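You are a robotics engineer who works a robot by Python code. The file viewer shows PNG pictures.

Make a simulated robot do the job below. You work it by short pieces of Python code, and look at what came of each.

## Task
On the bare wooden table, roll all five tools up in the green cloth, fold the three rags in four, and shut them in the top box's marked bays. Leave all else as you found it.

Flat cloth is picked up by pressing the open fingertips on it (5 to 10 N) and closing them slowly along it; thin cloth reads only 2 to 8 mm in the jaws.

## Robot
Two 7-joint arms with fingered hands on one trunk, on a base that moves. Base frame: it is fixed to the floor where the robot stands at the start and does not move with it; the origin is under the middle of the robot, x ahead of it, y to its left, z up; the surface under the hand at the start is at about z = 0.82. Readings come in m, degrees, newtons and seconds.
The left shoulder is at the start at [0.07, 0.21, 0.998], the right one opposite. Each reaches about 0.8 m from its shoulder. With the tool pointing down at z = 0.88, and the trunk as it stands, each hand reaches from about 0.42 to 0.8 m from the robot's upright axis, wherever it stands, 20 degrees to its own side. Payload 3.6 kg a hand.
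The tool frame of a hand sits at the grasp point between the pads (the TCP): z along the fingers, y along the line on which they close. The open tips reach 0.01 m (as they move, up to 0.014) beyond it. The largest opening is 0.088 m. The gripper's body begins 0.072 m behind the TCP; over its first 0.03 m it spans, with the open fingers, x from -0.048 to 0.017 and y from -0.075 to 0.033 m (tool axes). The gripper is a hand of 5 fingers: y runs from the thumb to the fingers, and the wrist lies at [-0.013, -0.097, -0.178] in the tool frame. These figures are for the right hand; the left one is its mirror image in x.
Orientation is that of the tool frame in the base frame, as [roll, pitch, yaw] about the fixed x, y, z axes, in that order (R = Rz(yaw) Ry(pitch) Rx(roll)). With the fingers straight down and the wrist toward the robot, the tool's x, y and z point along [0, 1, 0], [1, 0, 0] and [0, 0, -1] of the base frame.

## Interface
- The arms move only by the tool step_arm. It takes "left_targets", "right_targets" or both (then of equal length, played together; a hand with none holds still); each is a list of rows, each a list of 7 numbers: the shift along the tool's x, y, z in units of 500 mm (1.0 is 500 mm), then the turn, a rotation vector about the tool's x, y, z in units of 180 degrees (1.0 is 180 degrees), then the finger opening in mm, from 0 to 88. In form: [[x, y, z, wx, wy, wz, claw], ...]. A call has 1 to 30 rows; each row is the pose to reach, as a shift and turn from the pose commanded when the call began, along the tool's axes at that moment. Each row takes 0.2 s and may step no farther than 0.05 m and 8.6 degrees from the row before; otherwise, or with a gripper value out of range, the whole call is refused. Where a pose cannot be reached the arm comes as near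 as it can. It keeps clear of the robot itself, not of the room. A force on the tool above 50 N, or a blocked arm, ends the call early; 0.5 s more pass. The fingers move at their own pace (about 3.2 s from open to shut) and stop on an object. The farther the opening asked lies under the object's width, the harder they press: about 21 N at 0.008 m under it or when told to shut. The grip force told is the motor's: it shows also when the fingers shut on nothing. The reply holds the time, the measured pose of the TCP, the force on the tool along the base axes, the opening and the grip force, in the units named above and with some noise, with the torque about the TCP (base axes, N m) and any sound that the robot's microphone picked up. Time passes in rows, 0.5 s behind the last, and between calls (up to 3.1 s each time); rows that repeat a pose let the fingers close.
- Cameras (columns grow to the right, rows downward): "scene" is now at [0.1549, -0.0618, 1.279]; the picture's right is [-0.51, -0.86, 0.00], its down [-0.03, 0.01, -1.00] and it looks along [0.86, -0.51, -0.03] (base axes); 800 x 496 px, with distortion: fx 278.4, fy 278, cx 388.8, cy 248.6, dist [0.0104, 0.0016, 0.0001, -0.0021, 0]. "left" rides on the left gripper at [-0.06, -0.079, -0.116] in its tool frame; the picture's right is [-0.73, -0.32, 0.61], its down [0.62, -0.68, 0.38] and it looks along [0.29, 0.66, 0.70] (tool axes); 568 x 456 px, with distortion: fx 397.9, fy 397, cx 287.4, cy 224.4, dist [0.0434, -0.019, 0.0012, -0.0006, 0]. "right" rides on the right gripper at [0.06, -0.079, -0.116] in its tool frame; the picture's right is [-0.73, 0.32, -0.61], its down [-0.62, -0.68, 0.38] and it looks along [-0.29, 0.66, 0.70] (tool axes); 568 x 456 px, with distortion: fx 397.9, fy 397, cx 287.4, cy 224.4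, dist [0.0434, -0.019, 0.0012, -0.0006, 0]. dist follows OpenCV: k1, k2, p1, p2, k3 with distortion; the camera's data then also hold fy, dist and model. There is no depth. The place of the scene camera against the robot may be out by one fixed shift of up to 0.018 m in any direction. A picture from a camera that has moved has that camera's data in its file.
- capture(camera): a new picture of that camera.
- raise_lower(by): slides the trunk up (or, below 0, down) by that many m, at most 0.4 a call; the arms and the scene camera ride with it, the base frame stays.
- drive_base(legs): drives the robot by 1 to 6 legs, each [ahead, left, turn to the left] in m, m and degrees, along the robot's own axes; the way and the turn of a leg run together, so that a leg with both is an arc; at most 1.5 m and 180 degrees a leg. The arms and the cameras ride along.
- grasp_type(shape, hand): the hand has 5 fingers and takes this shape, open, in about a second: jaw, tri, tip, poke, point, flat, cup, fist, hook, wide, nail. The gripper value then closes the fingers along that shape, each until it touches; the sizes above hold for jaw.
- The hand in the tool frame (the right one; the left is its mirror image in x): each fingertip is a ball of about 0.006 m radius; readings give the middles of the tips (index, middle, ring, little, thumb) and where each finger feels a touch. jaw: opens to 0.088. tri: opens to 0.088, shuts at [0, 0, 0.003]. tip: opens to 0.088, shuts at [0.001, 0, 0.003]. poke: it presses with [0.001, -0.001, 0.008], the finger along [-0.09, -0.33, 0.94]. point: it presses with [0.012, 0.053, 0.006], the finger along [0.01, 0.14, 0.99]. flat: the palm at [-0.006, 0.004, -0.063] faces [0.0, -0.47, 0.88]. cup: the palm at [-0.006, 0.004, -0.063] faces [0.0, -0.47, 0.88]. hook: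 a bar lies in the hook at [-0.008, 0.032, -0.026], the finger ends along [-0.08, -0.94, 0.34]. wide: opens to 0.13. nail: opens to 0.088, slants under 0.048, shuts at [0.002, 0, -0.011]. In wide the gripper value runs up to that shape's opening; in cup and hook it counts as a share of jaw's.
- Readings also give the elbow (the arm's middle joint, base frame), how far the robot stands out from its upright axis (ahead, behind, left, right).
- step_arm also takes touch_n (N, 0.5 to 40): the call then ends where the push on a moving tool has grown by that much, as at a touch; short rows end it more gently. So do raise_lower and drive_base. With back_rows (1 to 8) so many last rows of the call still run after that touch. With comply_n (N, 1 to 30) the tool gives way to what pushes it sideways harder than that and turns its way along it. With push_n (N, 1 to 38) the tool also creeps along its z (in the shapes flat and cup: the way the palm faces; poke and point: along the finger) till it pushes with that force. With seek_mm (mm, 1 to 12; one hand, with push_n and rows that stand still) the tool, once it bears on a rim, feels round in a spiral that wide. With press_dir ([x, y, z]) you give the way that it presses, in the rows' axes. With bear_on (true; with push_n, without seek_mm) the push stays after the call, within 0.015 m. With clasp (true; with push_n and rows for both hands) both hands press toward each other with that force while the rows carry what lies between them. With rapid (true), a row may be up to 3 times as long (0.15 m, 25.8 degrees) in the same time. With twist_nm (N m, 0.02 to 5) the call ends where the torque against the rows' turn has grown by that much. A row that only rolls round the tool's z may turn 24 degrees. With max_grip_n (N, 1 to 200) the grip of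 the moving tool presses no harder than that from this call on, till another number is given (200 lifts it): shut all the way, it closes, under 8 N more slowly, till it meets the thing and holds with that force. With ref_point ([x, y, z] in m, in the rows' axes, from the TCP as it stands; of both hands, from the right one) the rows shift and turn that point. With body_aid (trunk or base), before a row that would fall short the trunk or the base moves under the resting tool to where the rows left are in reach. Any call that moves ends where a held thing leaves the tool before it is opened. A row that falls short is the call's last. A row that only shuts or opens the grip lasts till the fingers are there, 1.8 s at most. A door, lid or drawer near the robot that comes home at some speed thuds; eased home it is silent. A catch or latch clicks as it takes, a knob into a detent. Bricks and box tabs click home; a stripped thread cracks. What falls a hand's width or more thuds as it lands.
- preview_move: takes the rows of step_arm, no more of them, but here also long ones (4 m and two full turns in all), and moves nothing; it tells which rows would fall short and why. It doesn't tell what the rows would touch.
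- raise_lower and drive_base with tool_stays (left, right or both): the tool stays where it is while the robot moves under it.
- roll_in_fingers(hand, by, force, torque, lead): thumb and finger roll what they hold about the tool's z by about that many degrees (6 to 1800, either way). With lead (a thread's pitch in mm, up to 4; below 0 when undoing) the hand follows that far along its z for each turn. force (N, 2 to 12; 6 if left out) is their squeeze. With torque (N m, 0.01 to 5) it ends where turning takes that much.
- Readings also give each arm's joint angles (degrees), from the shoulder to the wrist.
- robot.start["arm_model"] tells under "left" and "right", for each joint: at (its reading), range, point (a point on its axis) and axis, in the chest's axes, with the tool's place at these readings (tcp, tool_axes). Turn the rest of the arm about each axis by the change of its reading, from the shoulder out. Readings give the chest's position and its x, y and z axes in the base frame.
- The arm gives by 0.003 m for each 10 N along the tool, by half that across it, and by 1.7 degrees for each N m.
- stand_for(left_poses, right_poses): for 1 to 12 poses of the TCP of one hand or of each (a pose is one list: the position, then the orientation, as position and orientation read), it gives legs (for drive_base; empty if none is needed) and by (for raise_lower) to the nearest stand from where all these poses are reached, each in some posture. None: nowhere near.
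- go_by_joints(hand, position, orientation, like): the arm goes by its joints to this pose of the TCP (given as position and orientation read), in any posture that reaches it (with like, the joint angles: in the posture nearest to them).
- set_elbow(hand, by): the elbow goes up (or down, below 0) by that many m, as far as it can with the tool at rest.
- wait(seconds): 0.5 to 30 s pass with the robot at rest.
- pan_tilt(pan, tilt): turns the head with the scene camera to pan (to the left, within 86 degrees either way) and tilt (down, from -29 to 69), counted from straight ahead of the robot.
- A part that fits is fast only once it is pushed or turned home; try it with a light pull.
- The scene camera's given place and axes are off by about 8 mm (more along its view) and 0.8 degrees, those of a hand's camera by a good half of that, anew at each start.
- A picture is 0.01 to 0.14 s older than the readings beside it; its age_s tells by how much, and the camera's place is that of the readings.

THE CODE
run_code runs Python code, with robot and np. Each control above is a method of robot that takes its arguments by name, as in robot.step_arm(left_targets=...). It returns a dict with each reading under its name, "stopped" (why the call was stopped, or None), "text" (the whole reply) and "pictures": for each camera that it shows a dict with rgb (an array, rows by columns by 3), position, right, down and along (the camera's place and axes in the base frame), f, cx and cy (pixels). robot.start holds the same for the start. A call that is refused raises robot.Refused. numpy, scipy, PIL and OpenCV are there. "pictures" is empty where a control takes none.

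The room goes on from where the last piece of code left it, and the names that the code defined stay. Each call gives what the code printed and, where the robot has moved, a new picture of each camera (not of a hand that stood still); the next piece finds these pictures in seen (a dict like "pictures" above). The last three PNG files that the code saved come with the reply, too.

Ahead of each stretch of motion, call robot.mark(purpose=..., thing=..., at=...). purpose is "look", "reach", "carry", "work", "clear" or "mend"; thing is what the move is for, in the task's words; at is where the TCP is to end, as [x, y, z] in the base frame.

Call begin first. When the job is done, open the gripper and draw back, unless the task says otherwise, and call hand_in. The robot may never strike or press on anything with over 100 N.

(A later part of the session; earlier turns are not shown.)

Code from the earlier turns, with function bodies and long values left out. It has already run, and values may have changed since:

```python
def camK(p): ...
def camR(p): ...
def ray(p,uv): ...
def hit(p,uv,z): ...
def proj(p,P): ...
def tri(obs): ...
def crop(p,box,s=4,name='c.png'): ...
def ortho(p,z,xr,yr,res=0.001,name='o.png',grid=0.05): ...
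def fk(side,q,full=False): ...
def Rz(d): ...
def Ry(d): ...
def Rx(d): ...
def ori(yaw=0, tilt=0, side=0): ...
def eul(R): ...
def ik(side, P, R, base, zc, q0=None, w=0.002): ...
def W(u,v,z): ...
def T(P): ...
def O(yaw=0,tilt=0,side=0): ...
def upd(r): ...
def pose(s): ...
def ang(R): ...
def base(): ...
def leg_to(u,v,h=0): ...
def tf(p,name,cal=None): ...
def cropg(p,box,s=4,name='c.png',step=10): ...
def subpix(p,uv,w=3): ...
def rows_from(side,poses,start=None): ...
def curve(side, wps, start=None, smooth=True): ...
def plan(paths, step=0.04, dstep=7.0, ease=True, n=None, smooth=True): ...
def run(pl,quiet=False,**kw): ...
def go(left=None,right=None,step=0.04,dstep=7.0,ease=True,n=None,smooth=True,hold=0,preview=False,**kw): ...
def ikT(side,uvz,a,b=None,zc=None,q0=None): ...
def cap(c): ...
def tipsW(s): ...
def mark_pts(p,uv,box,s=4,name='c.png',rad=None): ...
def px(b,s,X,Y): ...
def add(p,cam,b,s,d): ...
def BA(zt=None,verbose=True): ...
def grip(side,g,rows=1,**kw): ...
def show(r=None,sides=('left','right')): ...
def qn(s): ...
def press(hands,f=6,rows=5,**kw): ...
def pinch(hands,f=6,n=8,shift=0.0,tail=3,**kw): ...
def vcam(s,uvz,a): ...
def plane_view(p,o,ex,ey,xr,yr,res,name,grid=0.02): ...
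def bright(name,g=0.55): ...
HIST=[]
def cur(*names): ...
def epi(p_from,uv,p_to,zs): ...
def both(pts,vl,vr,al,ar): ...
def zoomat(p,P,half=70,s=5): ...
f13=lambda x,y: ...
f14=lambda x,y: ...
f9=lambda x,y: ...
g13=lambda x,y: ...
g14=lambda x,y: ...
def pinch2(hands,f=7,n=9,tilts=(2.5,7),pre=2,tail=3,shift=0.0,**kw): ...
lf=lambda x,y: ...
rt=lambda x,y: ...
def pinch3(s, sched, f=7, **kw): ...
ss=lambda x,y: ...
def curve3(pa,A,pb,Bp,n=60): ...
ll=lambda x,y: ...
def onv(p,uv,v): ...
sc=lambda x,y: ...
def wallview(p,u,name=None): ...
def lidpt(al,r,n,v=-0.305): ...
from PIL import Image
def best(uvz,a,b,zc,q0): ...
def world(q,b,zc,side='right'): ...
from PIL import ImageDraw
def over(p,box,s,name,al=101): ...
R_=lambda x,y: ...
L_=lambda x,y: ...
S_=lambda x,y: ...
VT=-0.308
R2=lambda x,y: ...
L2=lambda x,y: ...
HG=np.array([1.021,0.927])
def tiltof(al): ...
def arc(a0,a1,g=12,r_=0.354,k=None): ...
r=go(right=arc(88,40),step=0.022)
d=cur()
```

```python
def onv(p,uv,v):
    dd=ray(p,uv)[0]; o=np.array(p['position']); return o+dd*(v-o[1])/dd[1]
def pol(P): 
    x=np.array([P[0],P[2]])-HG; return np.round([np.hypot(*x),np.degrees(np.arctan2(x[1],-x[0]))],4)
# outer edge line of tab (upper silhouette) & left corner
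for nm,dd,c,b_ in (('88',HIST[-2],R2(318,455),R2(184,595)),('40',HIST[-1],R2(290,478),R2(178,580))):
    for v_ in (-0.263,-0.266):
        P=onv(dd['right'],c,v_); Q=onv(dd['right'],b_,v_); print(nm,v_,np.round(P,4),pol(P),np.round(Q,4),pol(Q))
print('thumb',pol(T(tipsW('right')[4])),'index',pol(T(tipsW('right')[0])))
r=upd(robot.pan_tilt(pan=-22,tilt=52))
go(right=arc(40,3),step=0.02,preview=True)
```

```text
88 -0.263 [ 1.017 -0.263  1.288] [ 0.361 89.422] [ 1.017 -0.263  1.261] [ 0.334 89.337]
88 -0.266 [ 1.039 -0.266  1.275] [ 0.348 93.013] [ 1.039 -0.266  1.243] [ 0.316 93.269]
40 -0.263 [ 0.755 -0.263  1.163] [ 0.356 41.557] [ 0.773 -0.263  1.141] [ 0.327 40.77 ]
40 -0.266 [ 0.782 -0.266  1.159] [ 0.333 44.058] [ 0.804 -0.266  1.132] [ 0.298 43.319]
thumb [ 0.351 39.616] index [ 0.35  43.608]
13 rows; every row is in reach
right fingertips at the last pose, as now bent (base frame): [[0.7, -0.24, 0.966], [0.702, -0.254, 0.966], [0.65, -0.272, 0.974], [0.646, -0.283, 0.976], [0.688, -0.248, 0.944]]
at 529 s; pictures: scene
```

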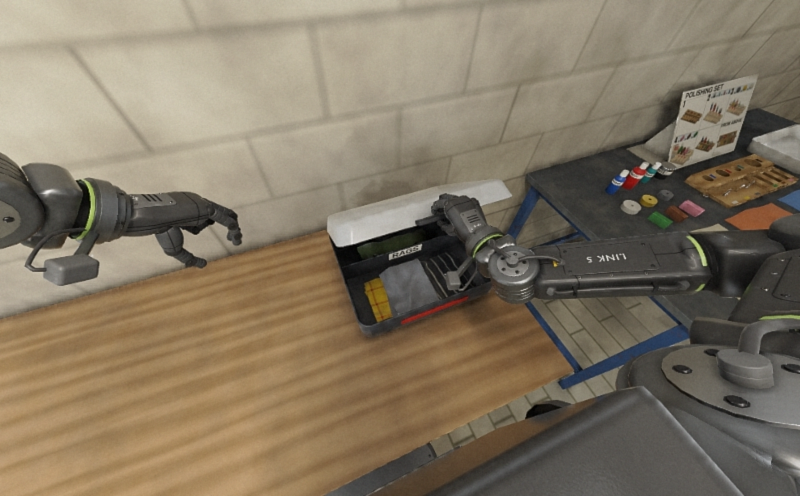

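```python
def depth(p,pts,al):
    a=np.radians(al); n=np.array([np.sin(a),0,np.cos(a)]); c=T(tipsW('right')[4])+0.006*n
    for q in pts:
        dd=ray(p,q)[0]; o=np.array(p['position']); P=o+dd*((c-o)@n)/(dd@n); print(np.round(P,4),pol(P))
    print('contact',pol(c))
depth(HIST[-1]['right'],[R2(275,532),R2(440,668),R2(186,596),R2(400,755)],39.6)
```

```text
[ 0.751 -0.265  1.158] [ 0.355 40.558]
[ 0.752 -0.291  1.157] [ 0.353 40.562]
[ 0.774 -0.265  1.139] [ 0.326 40.643]
[ 0.774 -0.302  1.139] [ 0.326 40.643]
contact [ 0.352 40.565]
at 529 s; pictures: none, as the robot has not moved
```

```python
d=cur(); crop(d['scene'],(390,185,490,255),12,'a.png'); crop(d['left'],(330,0,430,60),10,'b.png'); crop(d['right'],(140,190,340,400),6,'c.png')
```

```text
at 529 s; pictures: a.png, b.png, c.png
```

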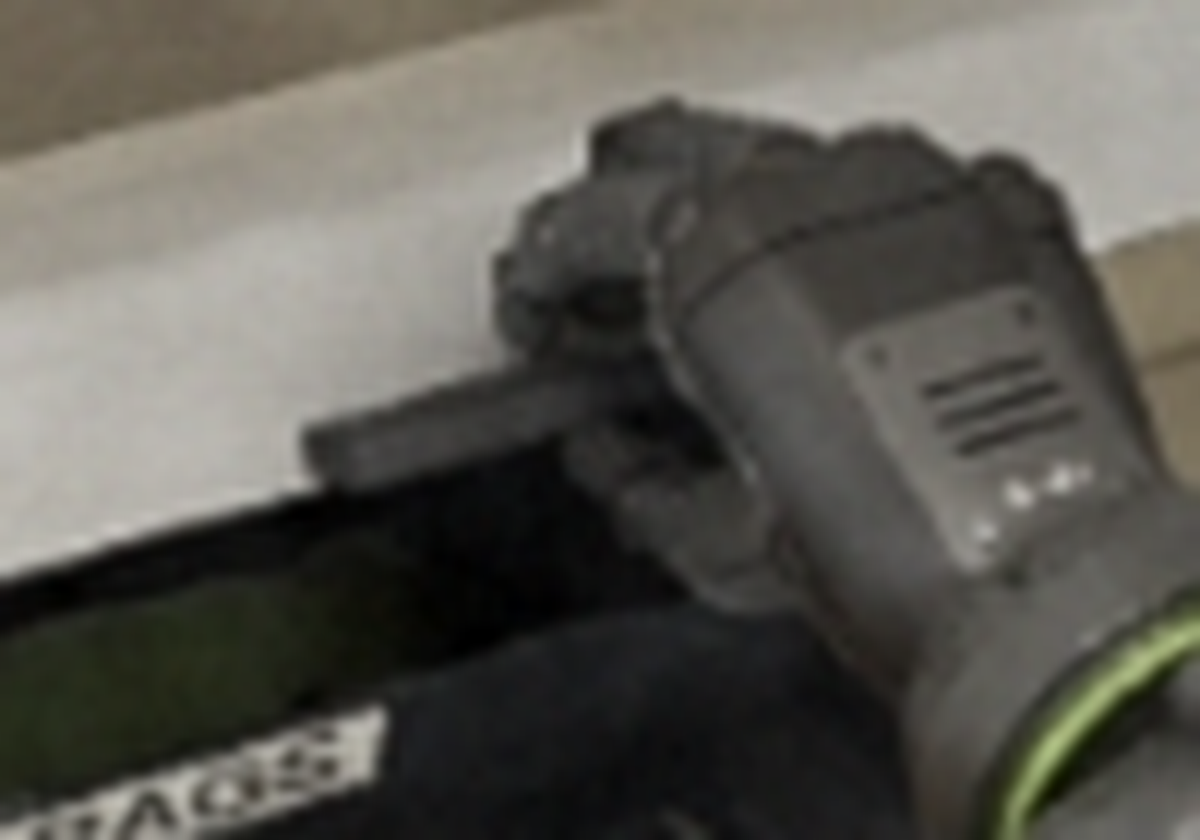

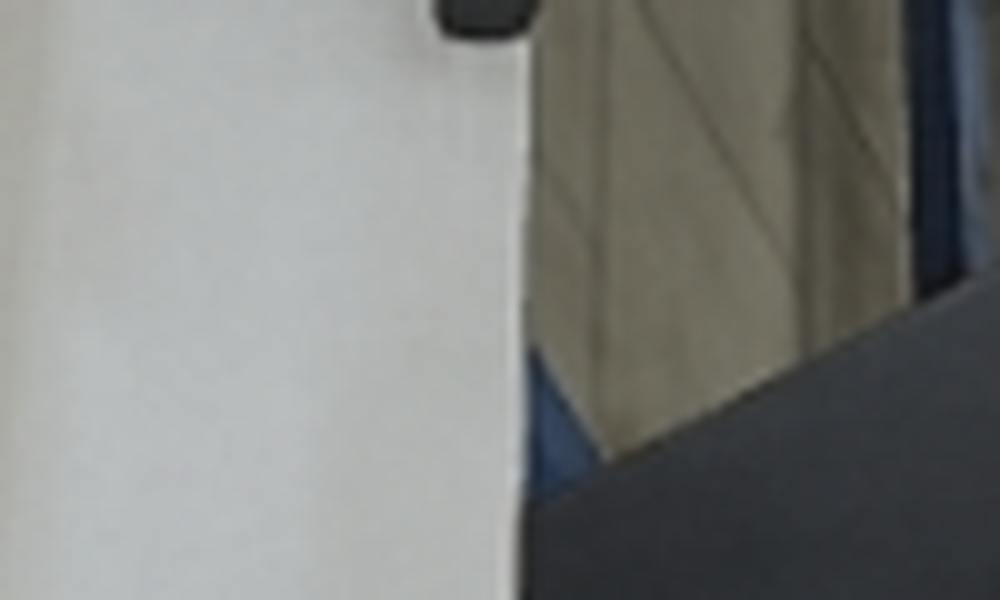

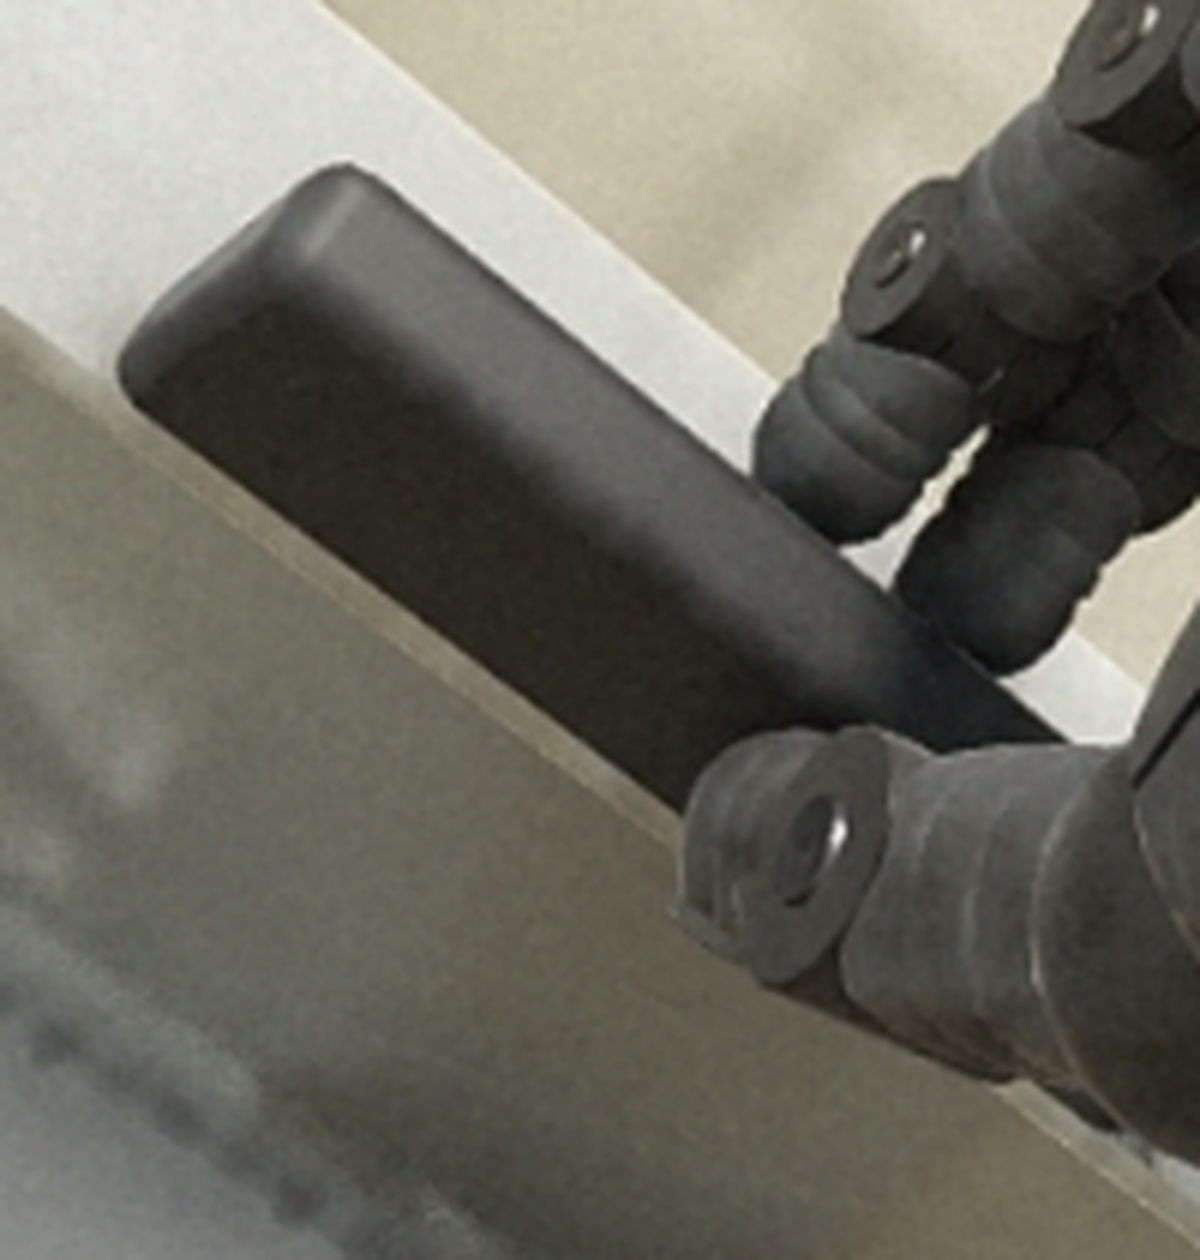

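```python
p=d['right']; box=(140,190,340,400); s=6
im=Image.fromarray(p['rgb']).crop(box); im=im.resize((im.width*s,im.height*s),Image.LANCZOS); dr=ImageDraw.Draw(im)
a=np.radians(39.6); n=np.array([np.sin(a),0,np.cos(a)]); er=np.array([-np.cos(a),0,np.sin(a)])
tp=[T(x) for x in tipsW('right')]; c=tp[4]+0.006*n
f=lambda P:[tuple(x) for x in (proj(p,P)+0.5-np.array(box[:2]))*s]
for k,col in((0,'red'),(0.005,'yellow'),(0.01,'cyan'),(-0.01,'lime'),(-0.02,'magenta')):
    dr.line(f([c+k*er+[0,0.045,0],c+k*er+[0,-0.045,0]]),fill=col)
for t in (tp[0],tp[1],tp[4]):
    x,y=f([t])[0]; rad=0.006/np.linalg.norm(t-p['position'])*398*s; dr.ellipse([x-rad,y-rad,x+rad,y+rad],outline='white')
im.save('c.png')
C_=lambda x,y:(140+x/6-.5,190+y/6-.5)
X=tri([(p,C_(305,235)),(d['left'],(330+490/10-.5,40/10-.5)),(d['scene'],(390+325/12-.5,185+460/12-.5))]); print(X,pol(X[0]))
X=tri([(p,C_(305,235)),(d['scene'],(390+325/12-.5,185+460/12-.5))]); print(X,pol(X[0]))
```

```text
(array([ 0.771, -0.263,  1.149]), [[-17.8, 10.5], [2.2, -7.4], [-1.3, -2.8]]) [ 0.334 41.55 ]
(array([ 0.756, -0.261,  1.158]), [[-8.4, -2.3], [1.3, -0.7]]) [ 0.351 41.071]
at 529 s; pictures: c.png
```

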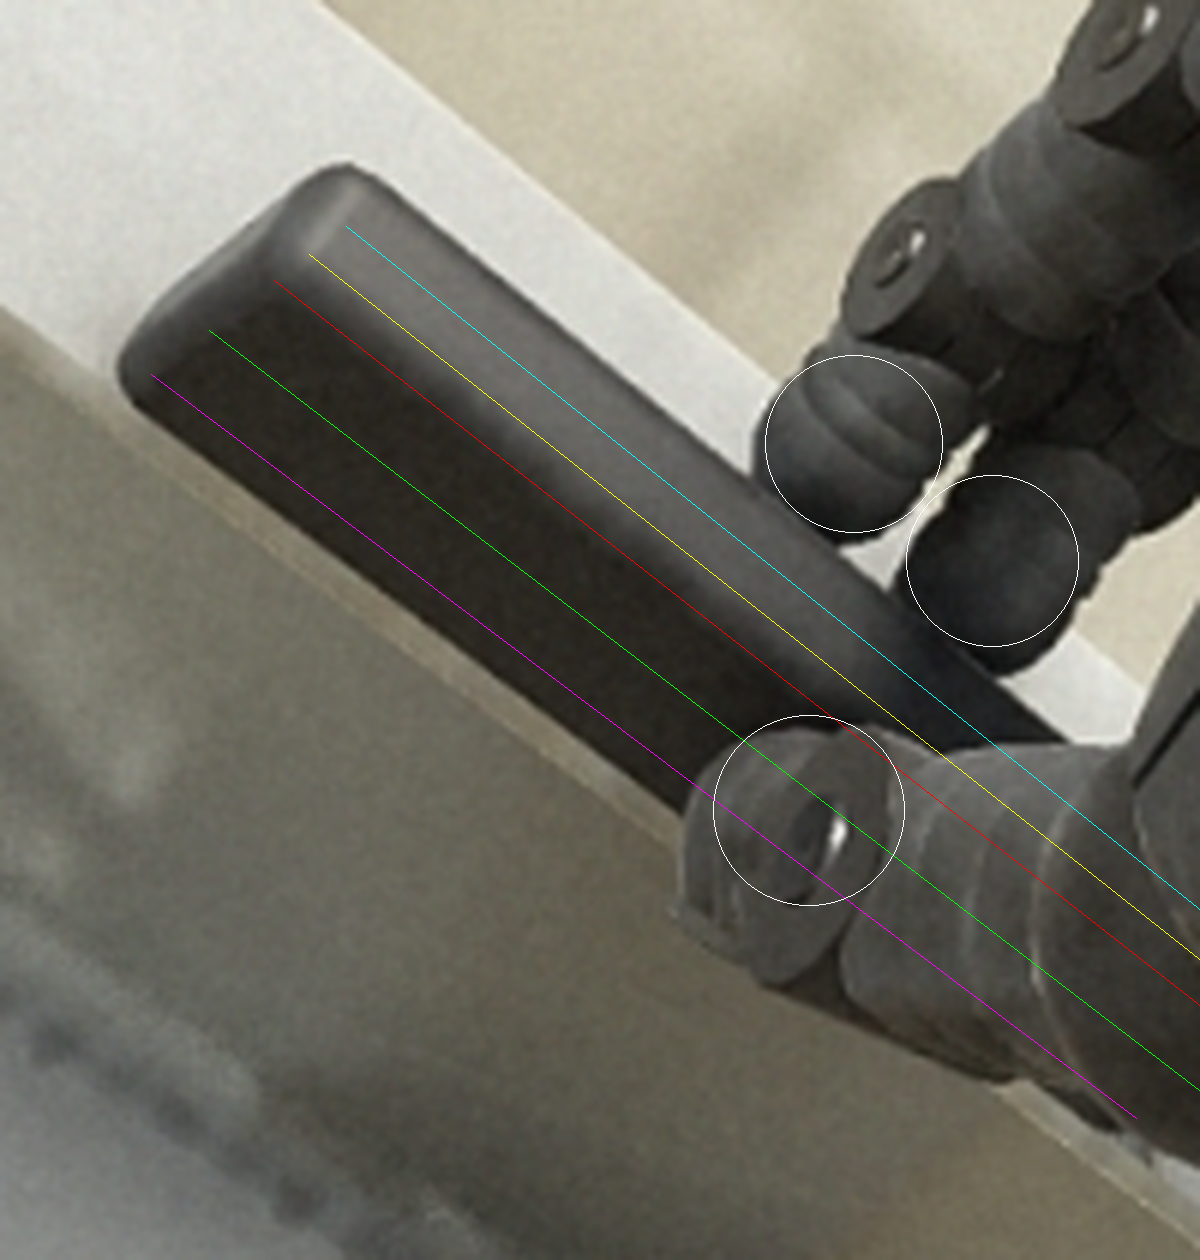

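```python
def rof(al): return float(np.interp(al,[-5,3,15,30,40],[0.3455,0.3455,0.3465,0.349,0.354]))
wp=[(lidpt(al,rof(al),0.011,VT),(0,tiltof(al),0),12 if al>20 else 15) for al in (35,30,25,20,15,10,6,3)]
go(right=wp,step=0.02,preview=True)
r=go(right=wp,step=0.02)
print(r.get('right_touch'))
print(np.round([T(x) for x in tipsW('right')],4))
d=cur(); crop(d['right'],(100,60,500,440),3,'a.png'); crop(d['left'],(0,0,568,456),2,'b.png')
```

```text
13 rows; every row is in reach
right fingertips at the last pose, as now bent (base frame): [[0.709, -0.239, 0.965], [0.71, -0.253, 0.965], [0.659, -0.272, 0.974], [0.655, -0.282, 0.975], [0.696, -0.247, 0.944]]
right uvz [0.676, -0.3075, 0.9559] ang [ 0.2 60.7  0.1] w 0.015 g 0.0 F [-0.7, -0.6, -7.0] q [3, 54, -74, 91, -93, -77, 143]
   touch [None, None, None, None, [-0.0008, -0.0108, -0.0046]]
[None, None, None, None, [-0.0008, -0.0108, -0.0046]]
[[ 0.685 -0.3    0.966]
 [ 0.685 -0.314  0.967]
 [ 0.632 -0.328  0.974]
 [ 0.628 -0.339  0.975]
 [ 0.672 -0.308  0.943]]
at 532 s; pictures: scene, right, a.png, b.png
```

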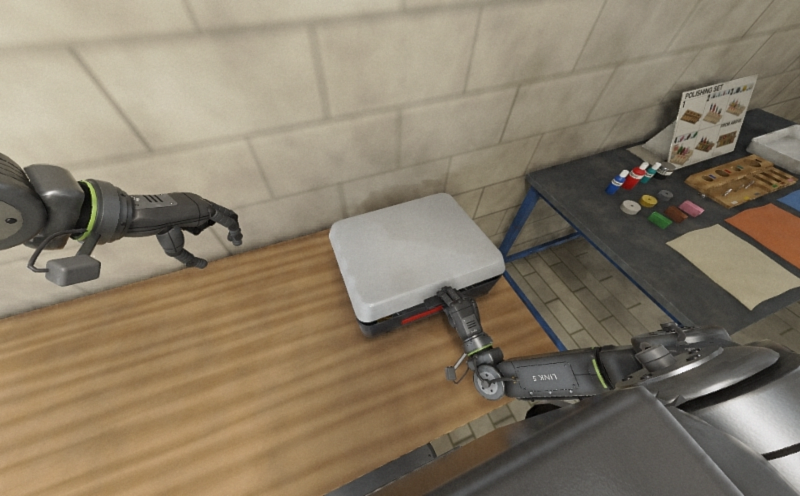

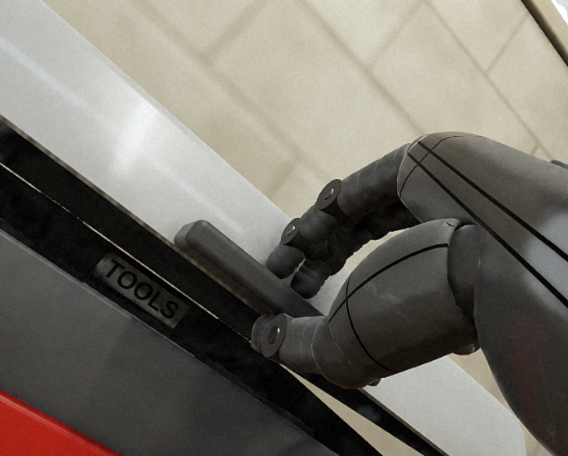

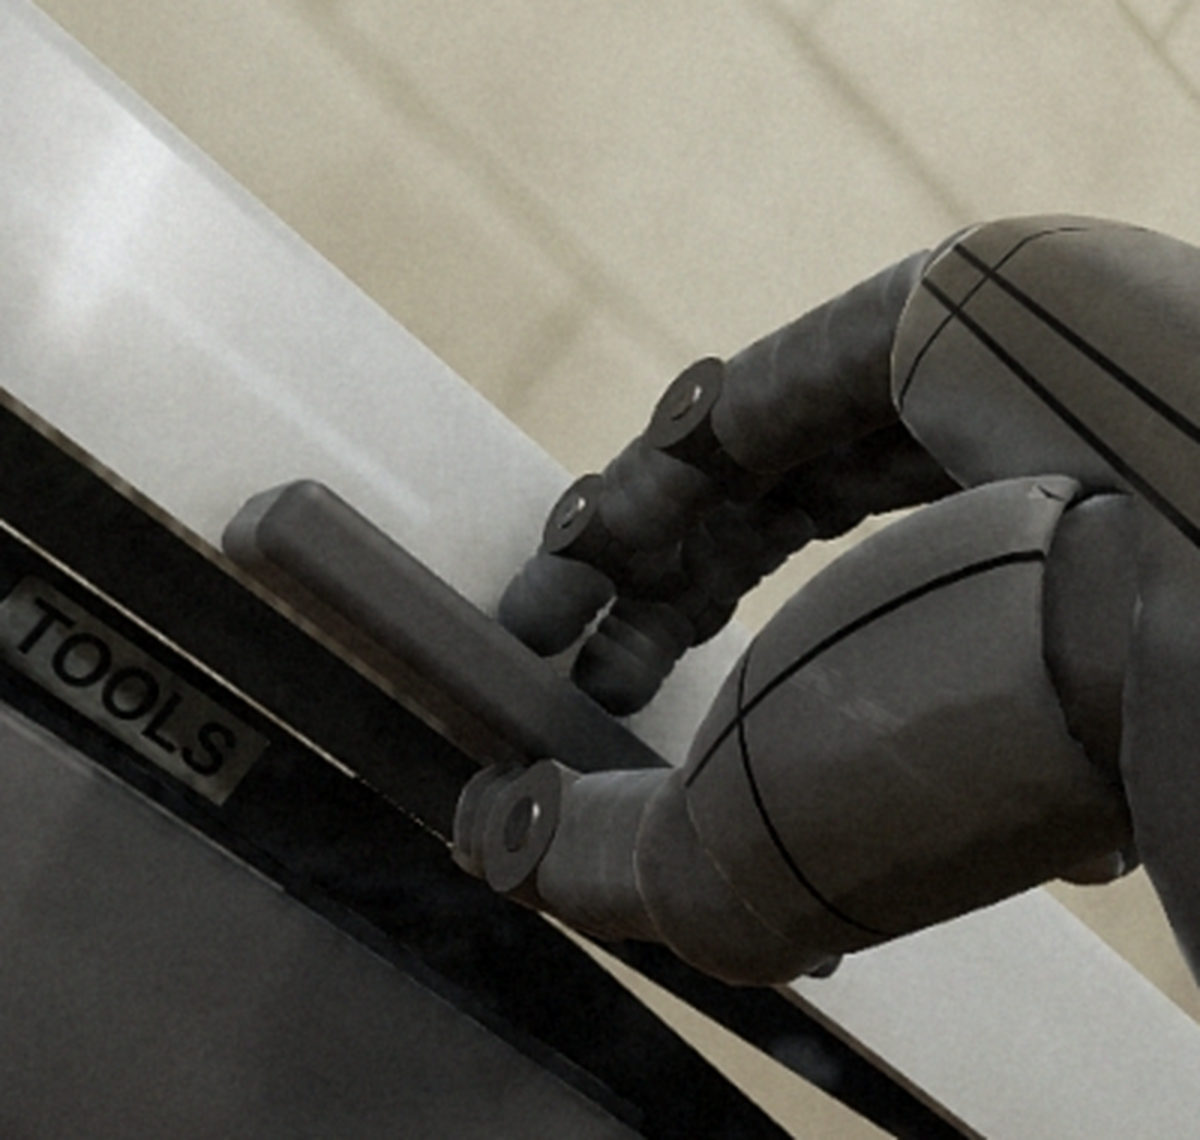

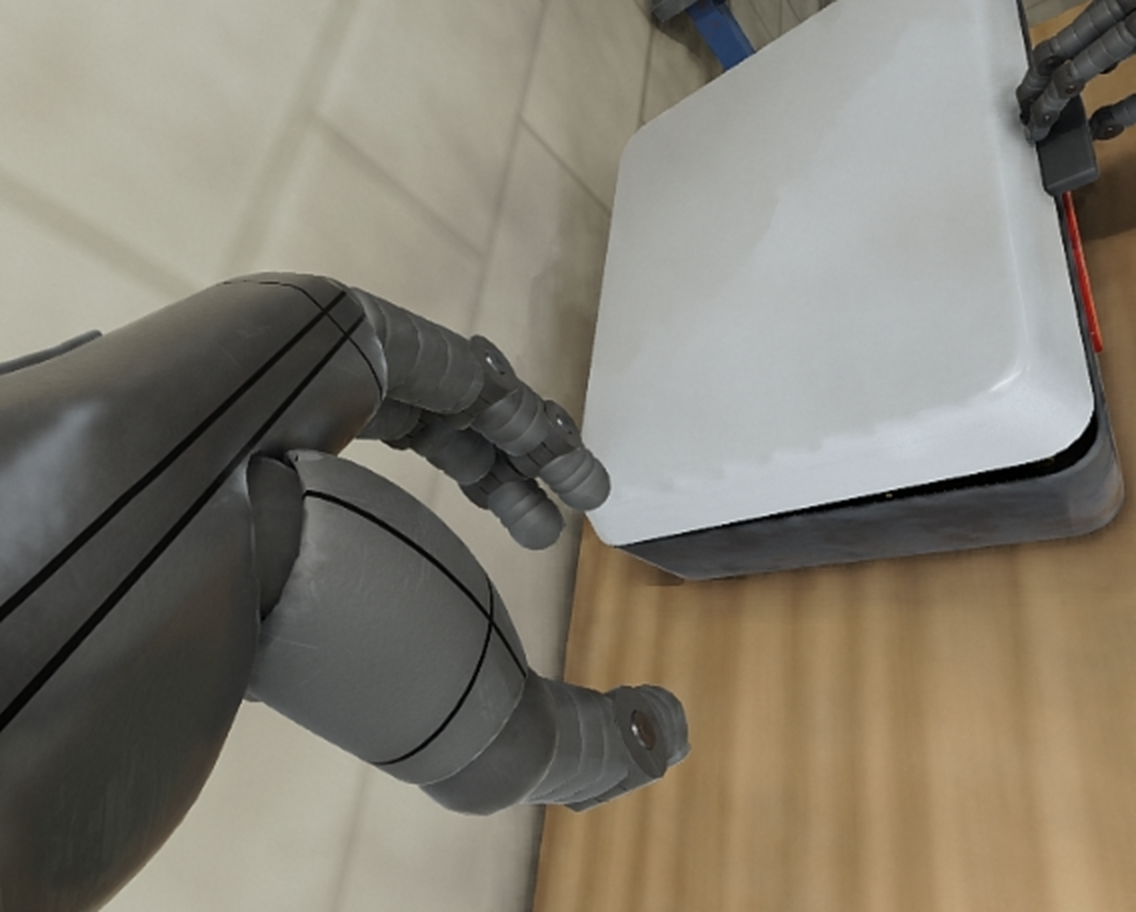

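```python
wp=[((0.675,VT,0.918),(0,60,0),15)]
go(right=wp,step=0.006,preview=True)
r=go(right=wp,step=0.006,touch_n=11)
print(r.get('right_touch')); print([l for l in r['text'].split('\n') if 'sound' in l.lower() or 'click' in l.lower() or 'thud' in l.lower() or 'hear' in l.lower()])
print(np.round([T(x) for x in tipsW('right')],4))
d=cur(); crop(d['right'],(0,0,568,456),2,'a.png'); crop(d['left'],(250,0,568,320),3,'b.png')
```

```text
8 rows; every row is in reach
right fingertips at the last pose, as now bent (base frame): [[0.709, -0.24, 0.928], [0.71, -0.254, 0.929], [0.658, -0.272, 0.937], [0.654, -0.282, 0.938], [0.696, -0.248, 0.905]]
STOPPED: stopped in row 7 (right hand): the force on the tool changed by as much as was asked; the commanded pose now lies on the row's line, as far along as the tool go
right uvz [0.6743, -0.3075, 0.9355] ang [-0.  60.8  0.1] w 0.0143 g 0.0 F [-3.9, -0.3, -2.2] q [-3, 49, -64, 85, -99, -73, 147]
   touch [[0.0039, 0.0124, 0.0089], [-0.0078, 0.0087, 0.0059], None, None, None]
[[0.0039, 0.0124, 0.0089], [-0.0078, 0.0087, 0.0059], None, None, None]
[]
[[ 0.682 -0.301  0.944]
 [ 0.683 -0.315  0.945]
 [ 0.63  -0.328  0.953]
 [ 0.626 -0.339  0.954]
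 [ 0.67  -0.308  0.922]]
at 534 s; pictures: scene, right, a.png, b.png
```

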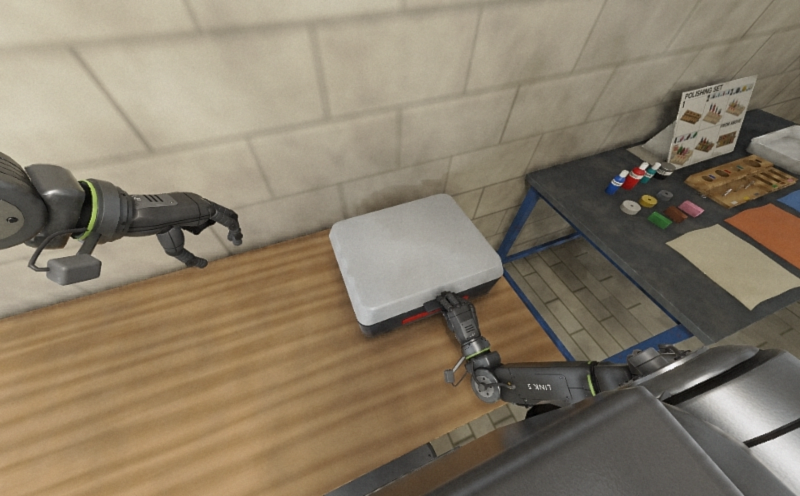

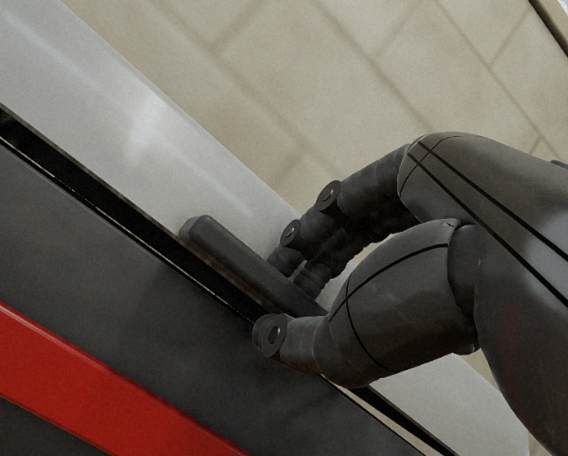

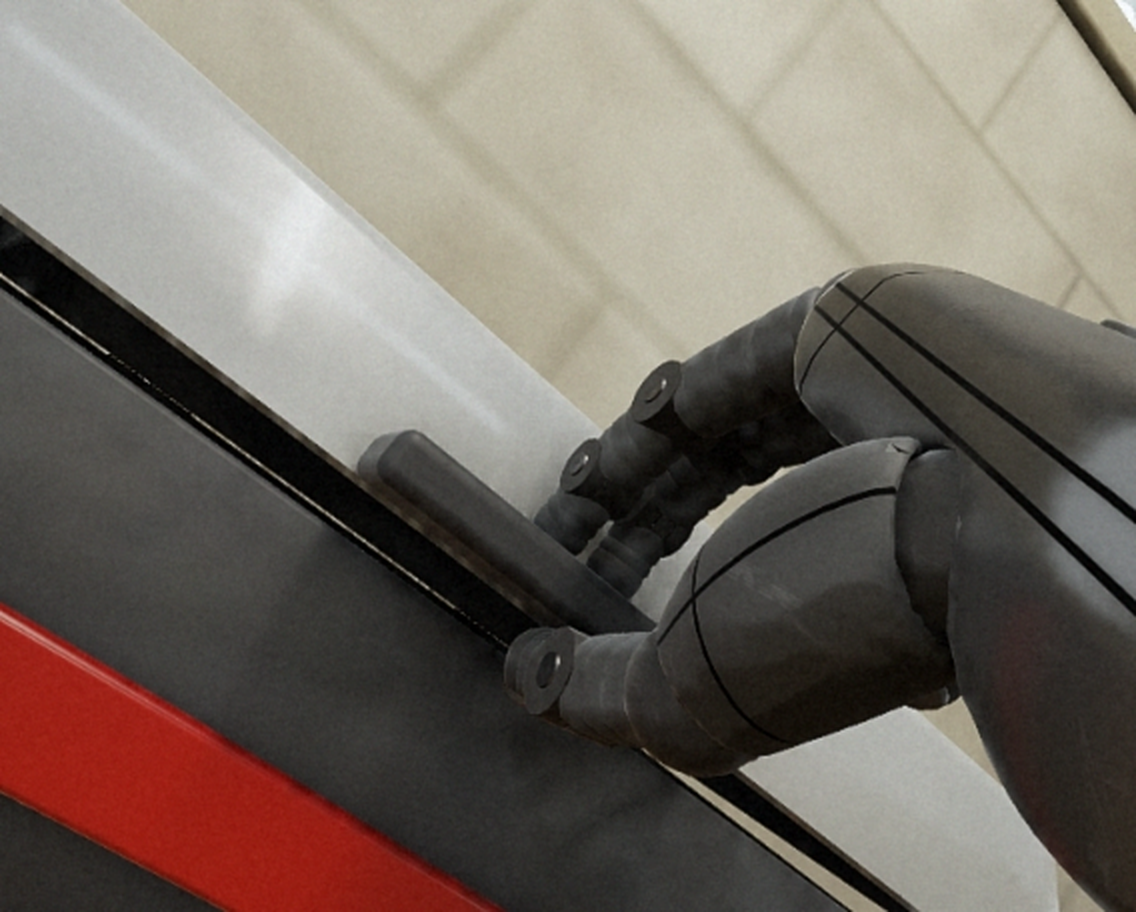

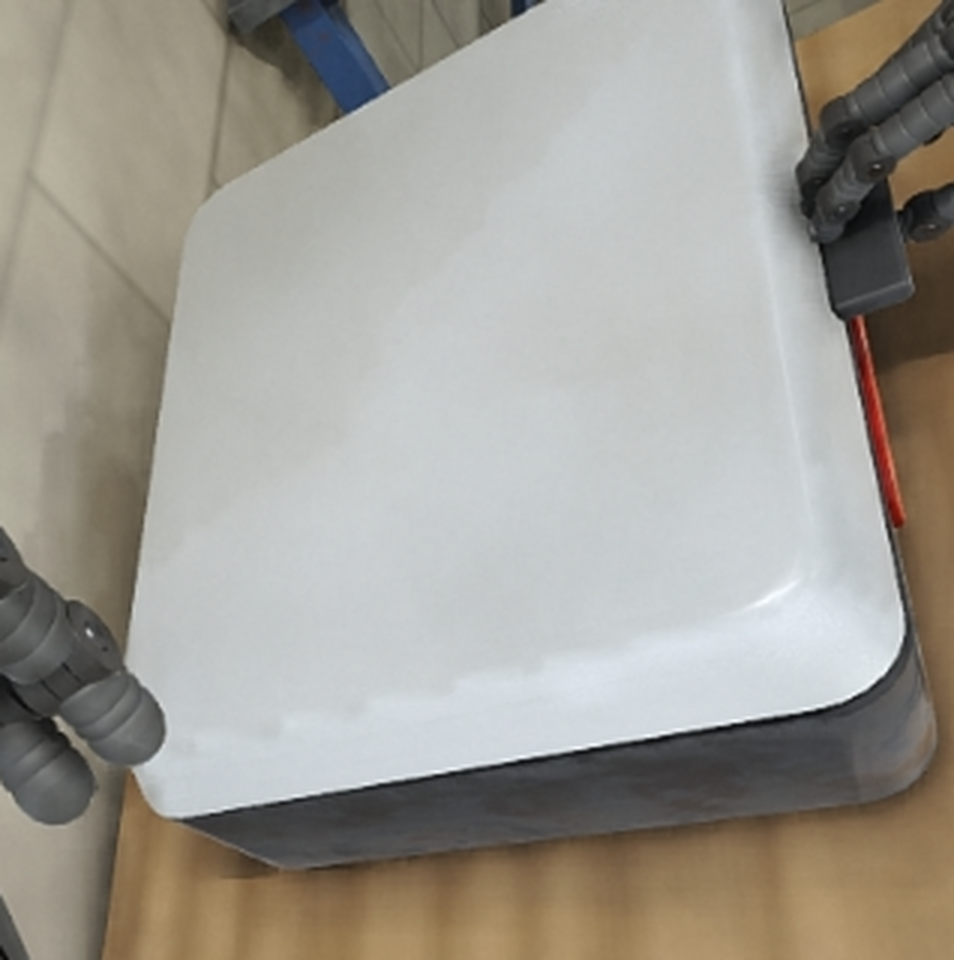

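```python
def onu(p,uv,u):
    dd=ray(p,uv)[0]; o=np.array(p['position']); return o+dd*(u-o[0])/dd[0]
p=d['right']; H_=lambda x,y:(x/2-.5,y/2-.5)
for q in ((200,362),(200,428),(300,443),(300,508)): print(q,np.round(onu(p,H_(*q),0.688),4))
print(r['text'][-1500:])
crop(p,(60,120,300,360),5,'a.png')
```

```text
(200, 362) [ 0.688 -0.229  0.928]
(200, 428) [ 0.688 -0.237  0.918]
(300, 443) [ 0.688 -0.251  0.927]
(300, 508) [ 0.688 -0.259  0.917]
[0.736, 0.1366, 1.2503]
left_orientation: [175.9, 0.4, 34.9]
left_ft_force: [0.1, 0.2, 0.3]
left_wrist_torque: [0.0, 0.03, 0.0]
left_width: 0.0393
left_grasp_force: 0.0
left_shape: tri
left_fingertips: [[-0.0063, 0.027, 0.0026], [0.007, 0.0258, 0.0023], [0.0216, -0.0065, -0.0467], [0.0309, -0.0066, -0.0521], [-0.0005, -0.0273, 0.003]]
left_joint angles: [99.1, 56.2, -95.9, 121.0, 91.7, -47.8, 5.9]
left_elbow: [0.51, 0.47, 1.424]
right_position: [0.6985, -0.2476, 0.9355]
right_orientation: [119.2, -0.1, 95.0]
right_ft_force: [-3.9, -0.3, -2.2]
right_wrist_torque: [0.08, -0.74, 0.18]
right_width: 0.0143
right_grasp_force: 0.0
right_shape: tri
right_fingertips: [[0.0066, 0.0116, 0.0027], [-0.0073, 0.0129, 0.0033], [-0.0206, -0.0059, -0.0473], [-0.0317, -0.0068, -0.0511], [-0.0004, -0.0134, 0.0027]]
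right_touch: [[0.0039, 0.0124, 0.0089], [-0.0078, 0.0087, 0.0059], -, -, -]
right_joint angles: [-3.2, 49.0, -64.0, 85.2, -98.9, -73.2, 146.8]
right_elbow: [0.395, -0.417, 1.175]
right joints allow a turn about the tool's z of: [200.0, -180.0]
trunk travel left (down, up): [-0.932, 0.008]
robot x, y, heading: [0.2883, 0.0025, 5.0]
stands out: [0.51, 0.27, 0.51, 0.5]
chest position: [0.2896, -0.0001, 1.3963]
chest axes: [[0.9961, 0.0878, -0.0015], [-0.0878, 0.9961, -0.0001], [0.0015, 0.0002, 1.0]]
head pan, tilt: [-22.0, 52.0]
stopped in row 7 (right hand): the force on the tool changed by as much as was asked; the commanded pose now lies on the row's line, as far along as the tool got
at 534 s; pictures: a.png
```

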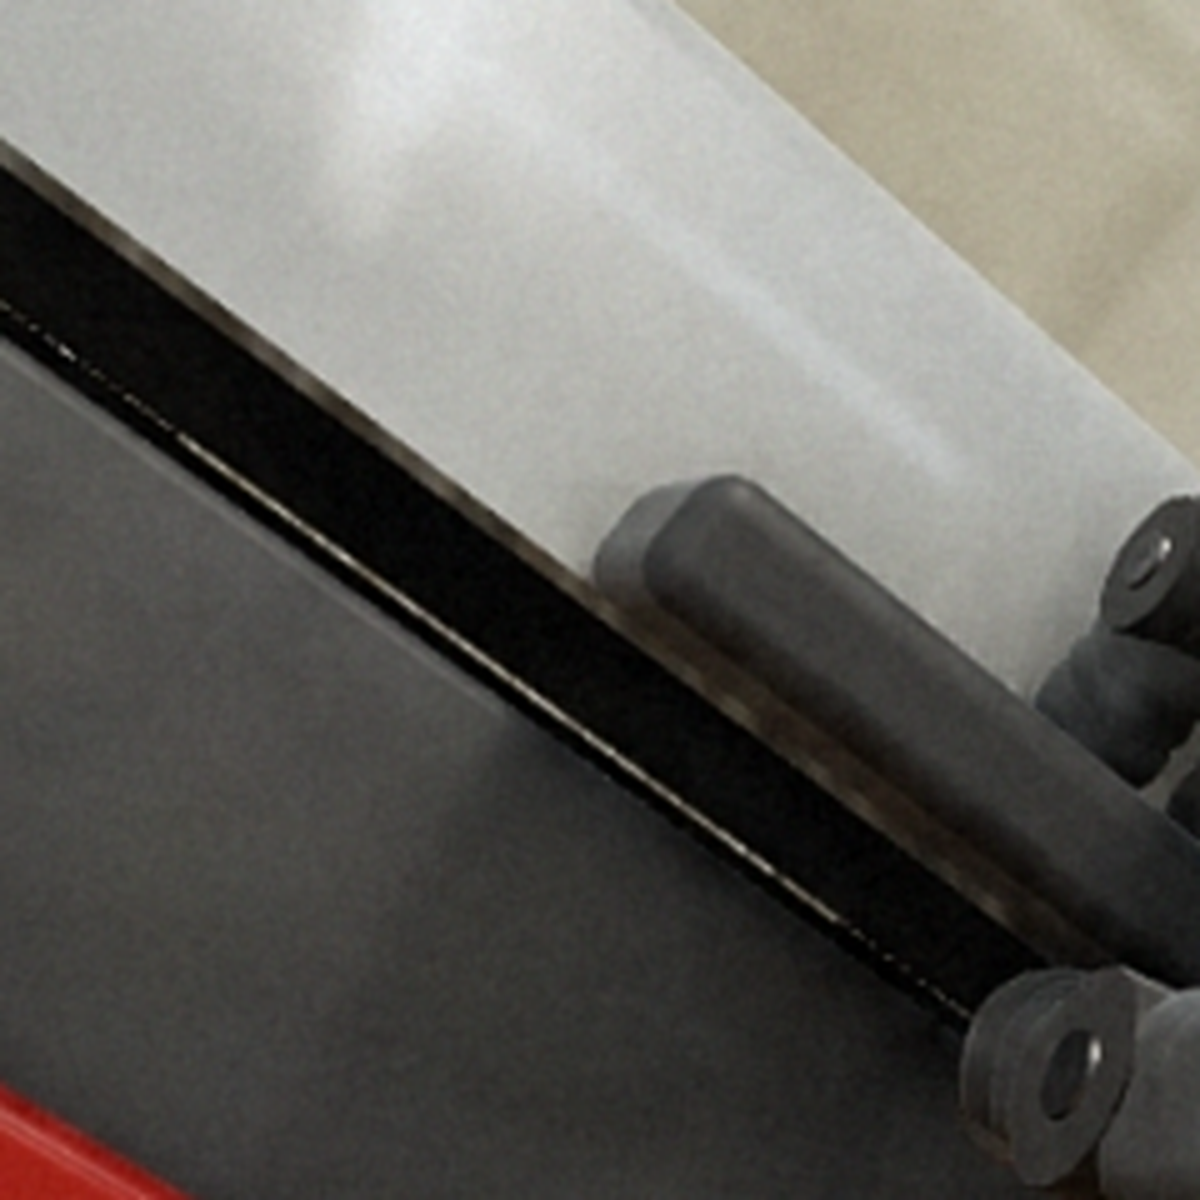

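```python
robot.mark(purpose='work',thing="press the top box's lid home",at=W(0.671,VT,0.922).tolist())
wp=[((0.6715,VT,0.931),(0,60.5,0),15),((0.671,VT,0.914),(0,60,0),15)]
r=go(right=wp,step=0.003,touch_n=34,max_grip_n=200)
print(r['text'][-500:])
print(np.round([T(x) for x in tipsW('right')],4))
d=cur(); crop(d['right'],(0,0,568,456),2,'a.png'); crop(d['left'],(250,0,568,320),3,'b.png')
```

```text
right uvz [0.6695, -0.3078, 0.9219] ang [-0.2 60.8 -0.3] w 0.0162 g 0.2 F [-5.4, -2.0, 18.3] q [-7, 45, -57, 81, -105, -70, 150]
   touch [[0.0077, 0.0156, 0.0069], [-0.0048, 0.017, 0.0101], None, None, None]
   {'heard': 'click'}
0048, 0.017, 0.0101], -, -, -]
right_joint angles: [-7.2, 44.8, -56.8, 80.6, -104.7, -70.2, 149.6]
right_elbow: [0.379, -0.403, 1.162]
right joints allow a turn about the tool's z of: [210.0, -180.0]
trunk travel left (down, up): [-0.932, 0.008]
robot x, y, heading: [0.2883, 0.0025, 5.0]
stands out: [0.51, 0.27, 0.52, 0.48]
chest position: [0.2853, 0.0011, 1.3967]
chest axes: [[0.9962, 0.0876, 0.0016], [-0.0876, 0.9962, -0.0013], [-0.0017, 0.0011, 1.0]]
head pan, tilt: [-22.0, 52.0]
heard: click
[[ 0.681 -0.3    0.935]
 [ 0.682 -0.316  0.936]
 [ 0.625 -0.328  0.94 ]
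 [ 0.622 -0.339  0.941]
 [ 0.665 -0.308  0.909]]
at 537 s; pictures: scene, right, left, a.png, b.png
```

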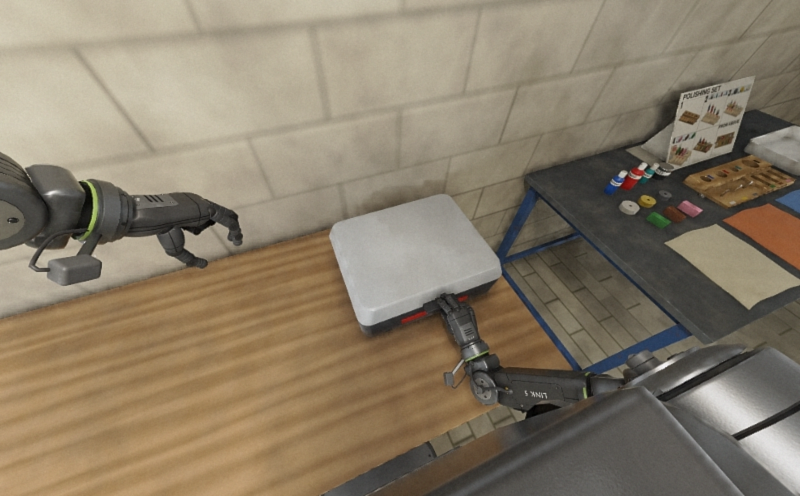

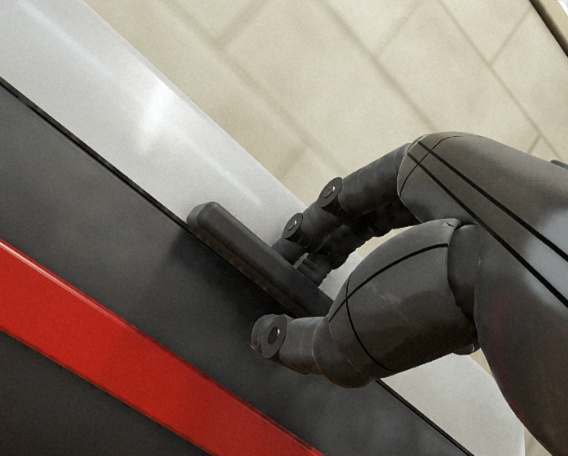

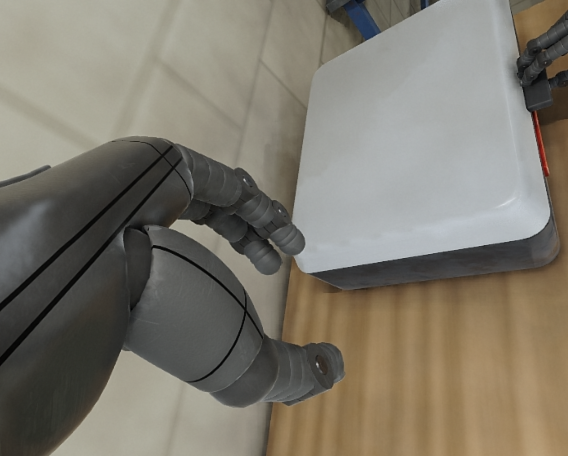

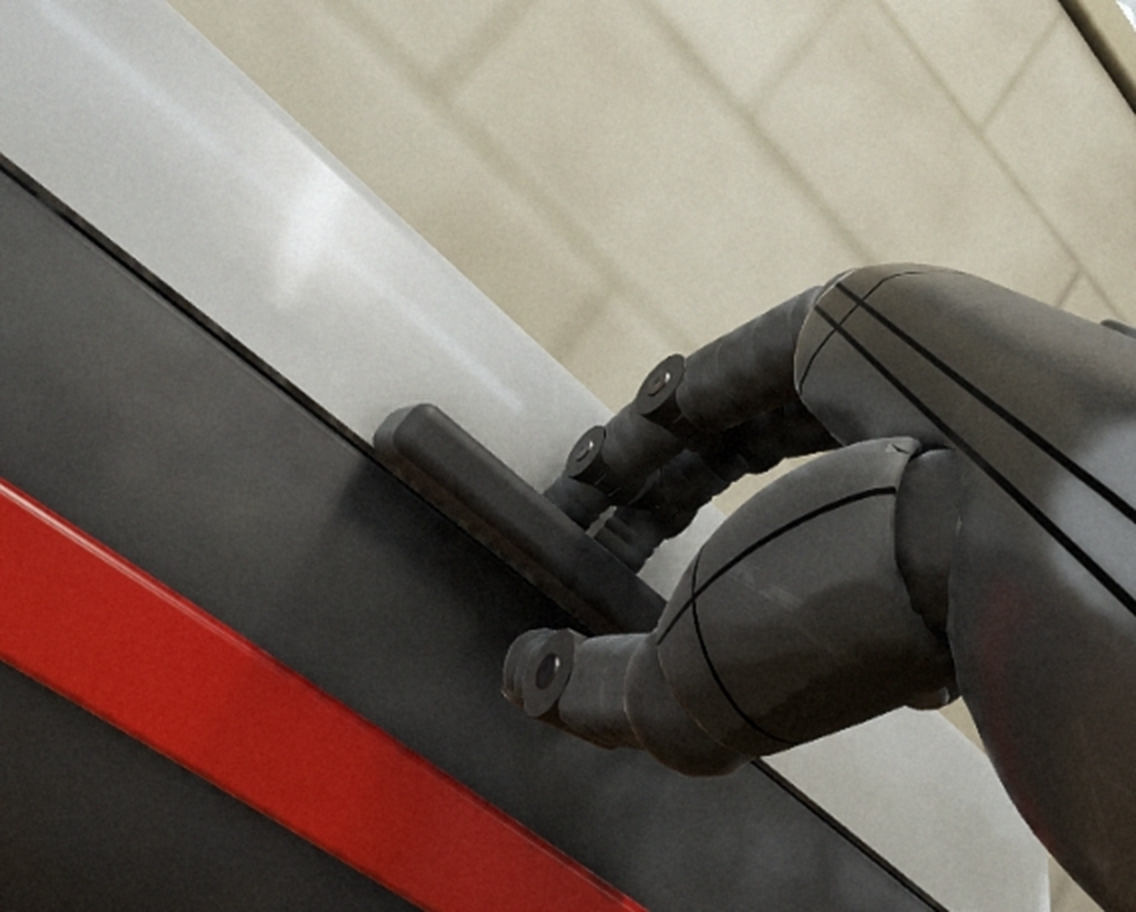

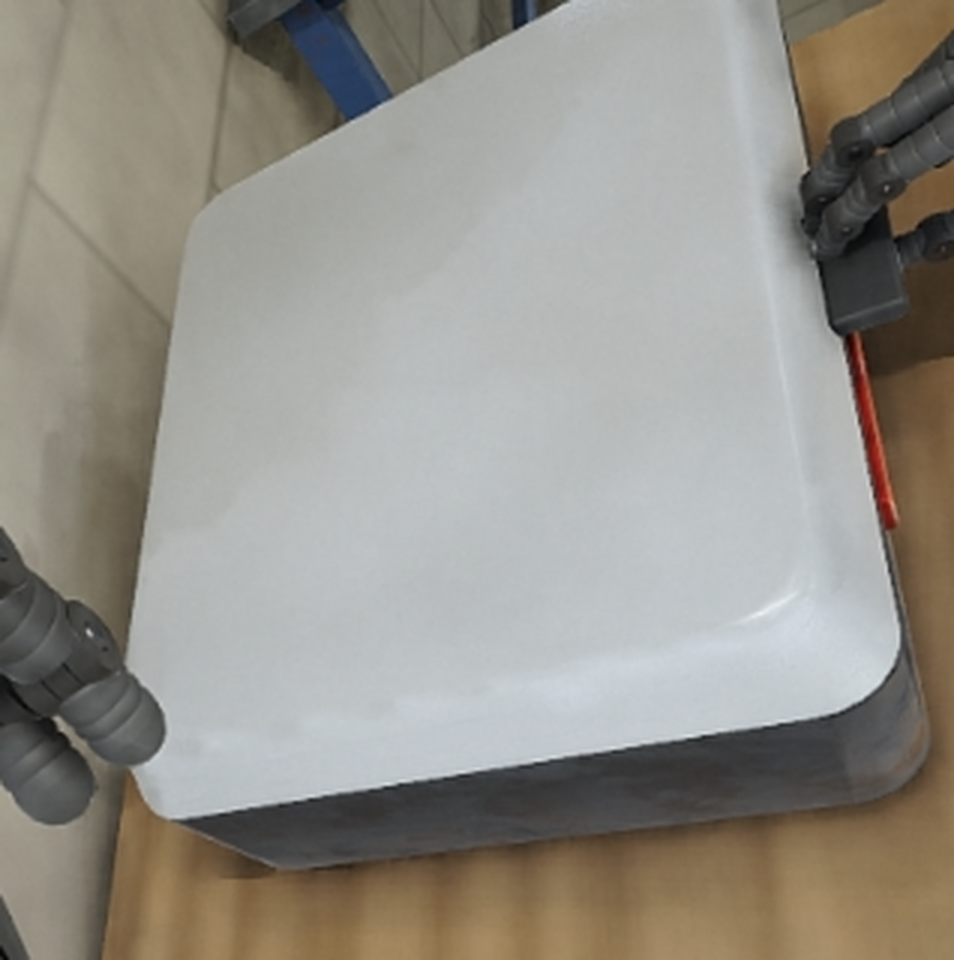

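```python
robot.mark(purpose='work',thing="check the top box's lid with a light pull",at=W(0.671,VT,0.934).tolist())
r=go(right=[((0.671,VT,0.928),(0,60.5,0),15)],n=2)
print(r.get('right_touch'),r.get('heard'))
r=go(right=[((0.671,VT,0.936),(0,60.5,0),15)],n=8,ease=False,touch_n=7)
print(r.get('right_touch'),r.get('heard'))
d=cur(); crop(d['right'],(0,0,568,456),2,'a.png')
```

```text
right uvz [0.6735, -0.308, 0.9267] ang [-0.4 60.3  0.2] w 0.0139 g 0.1 F [-0.3, -0.3, 14.6] q [-8, 46, -56, 83, -104, -69, 149]
   touch [[0.0065, 0.0094, 0.0047], [-0.0043, 0.0111, 0.0096], None, None, None]
[[0.0065, 0.0094, 0.0047], [-0.0043, 0.0111, 0.0096], None, None, None] None
right uvz [0.6722, -0.3097, 0.9295] ang [ 0.4 59.7  0. ] w 0.0141 g 0.1 F [-0.1, -1.3, -2.6] q [-8, 47, -56, 84, -103, -69, 148]
   touch [None, [-0.0039, 0.0071, 0.008], None, None, [0.0003, -0.0128, -0.0063]]
[None, [-0.0039, 0.0071, 0.008], None, None, [0.0003, -0.0128, -0.0063]] None
at 540 s; pictures: scene, right, left, a.png
```

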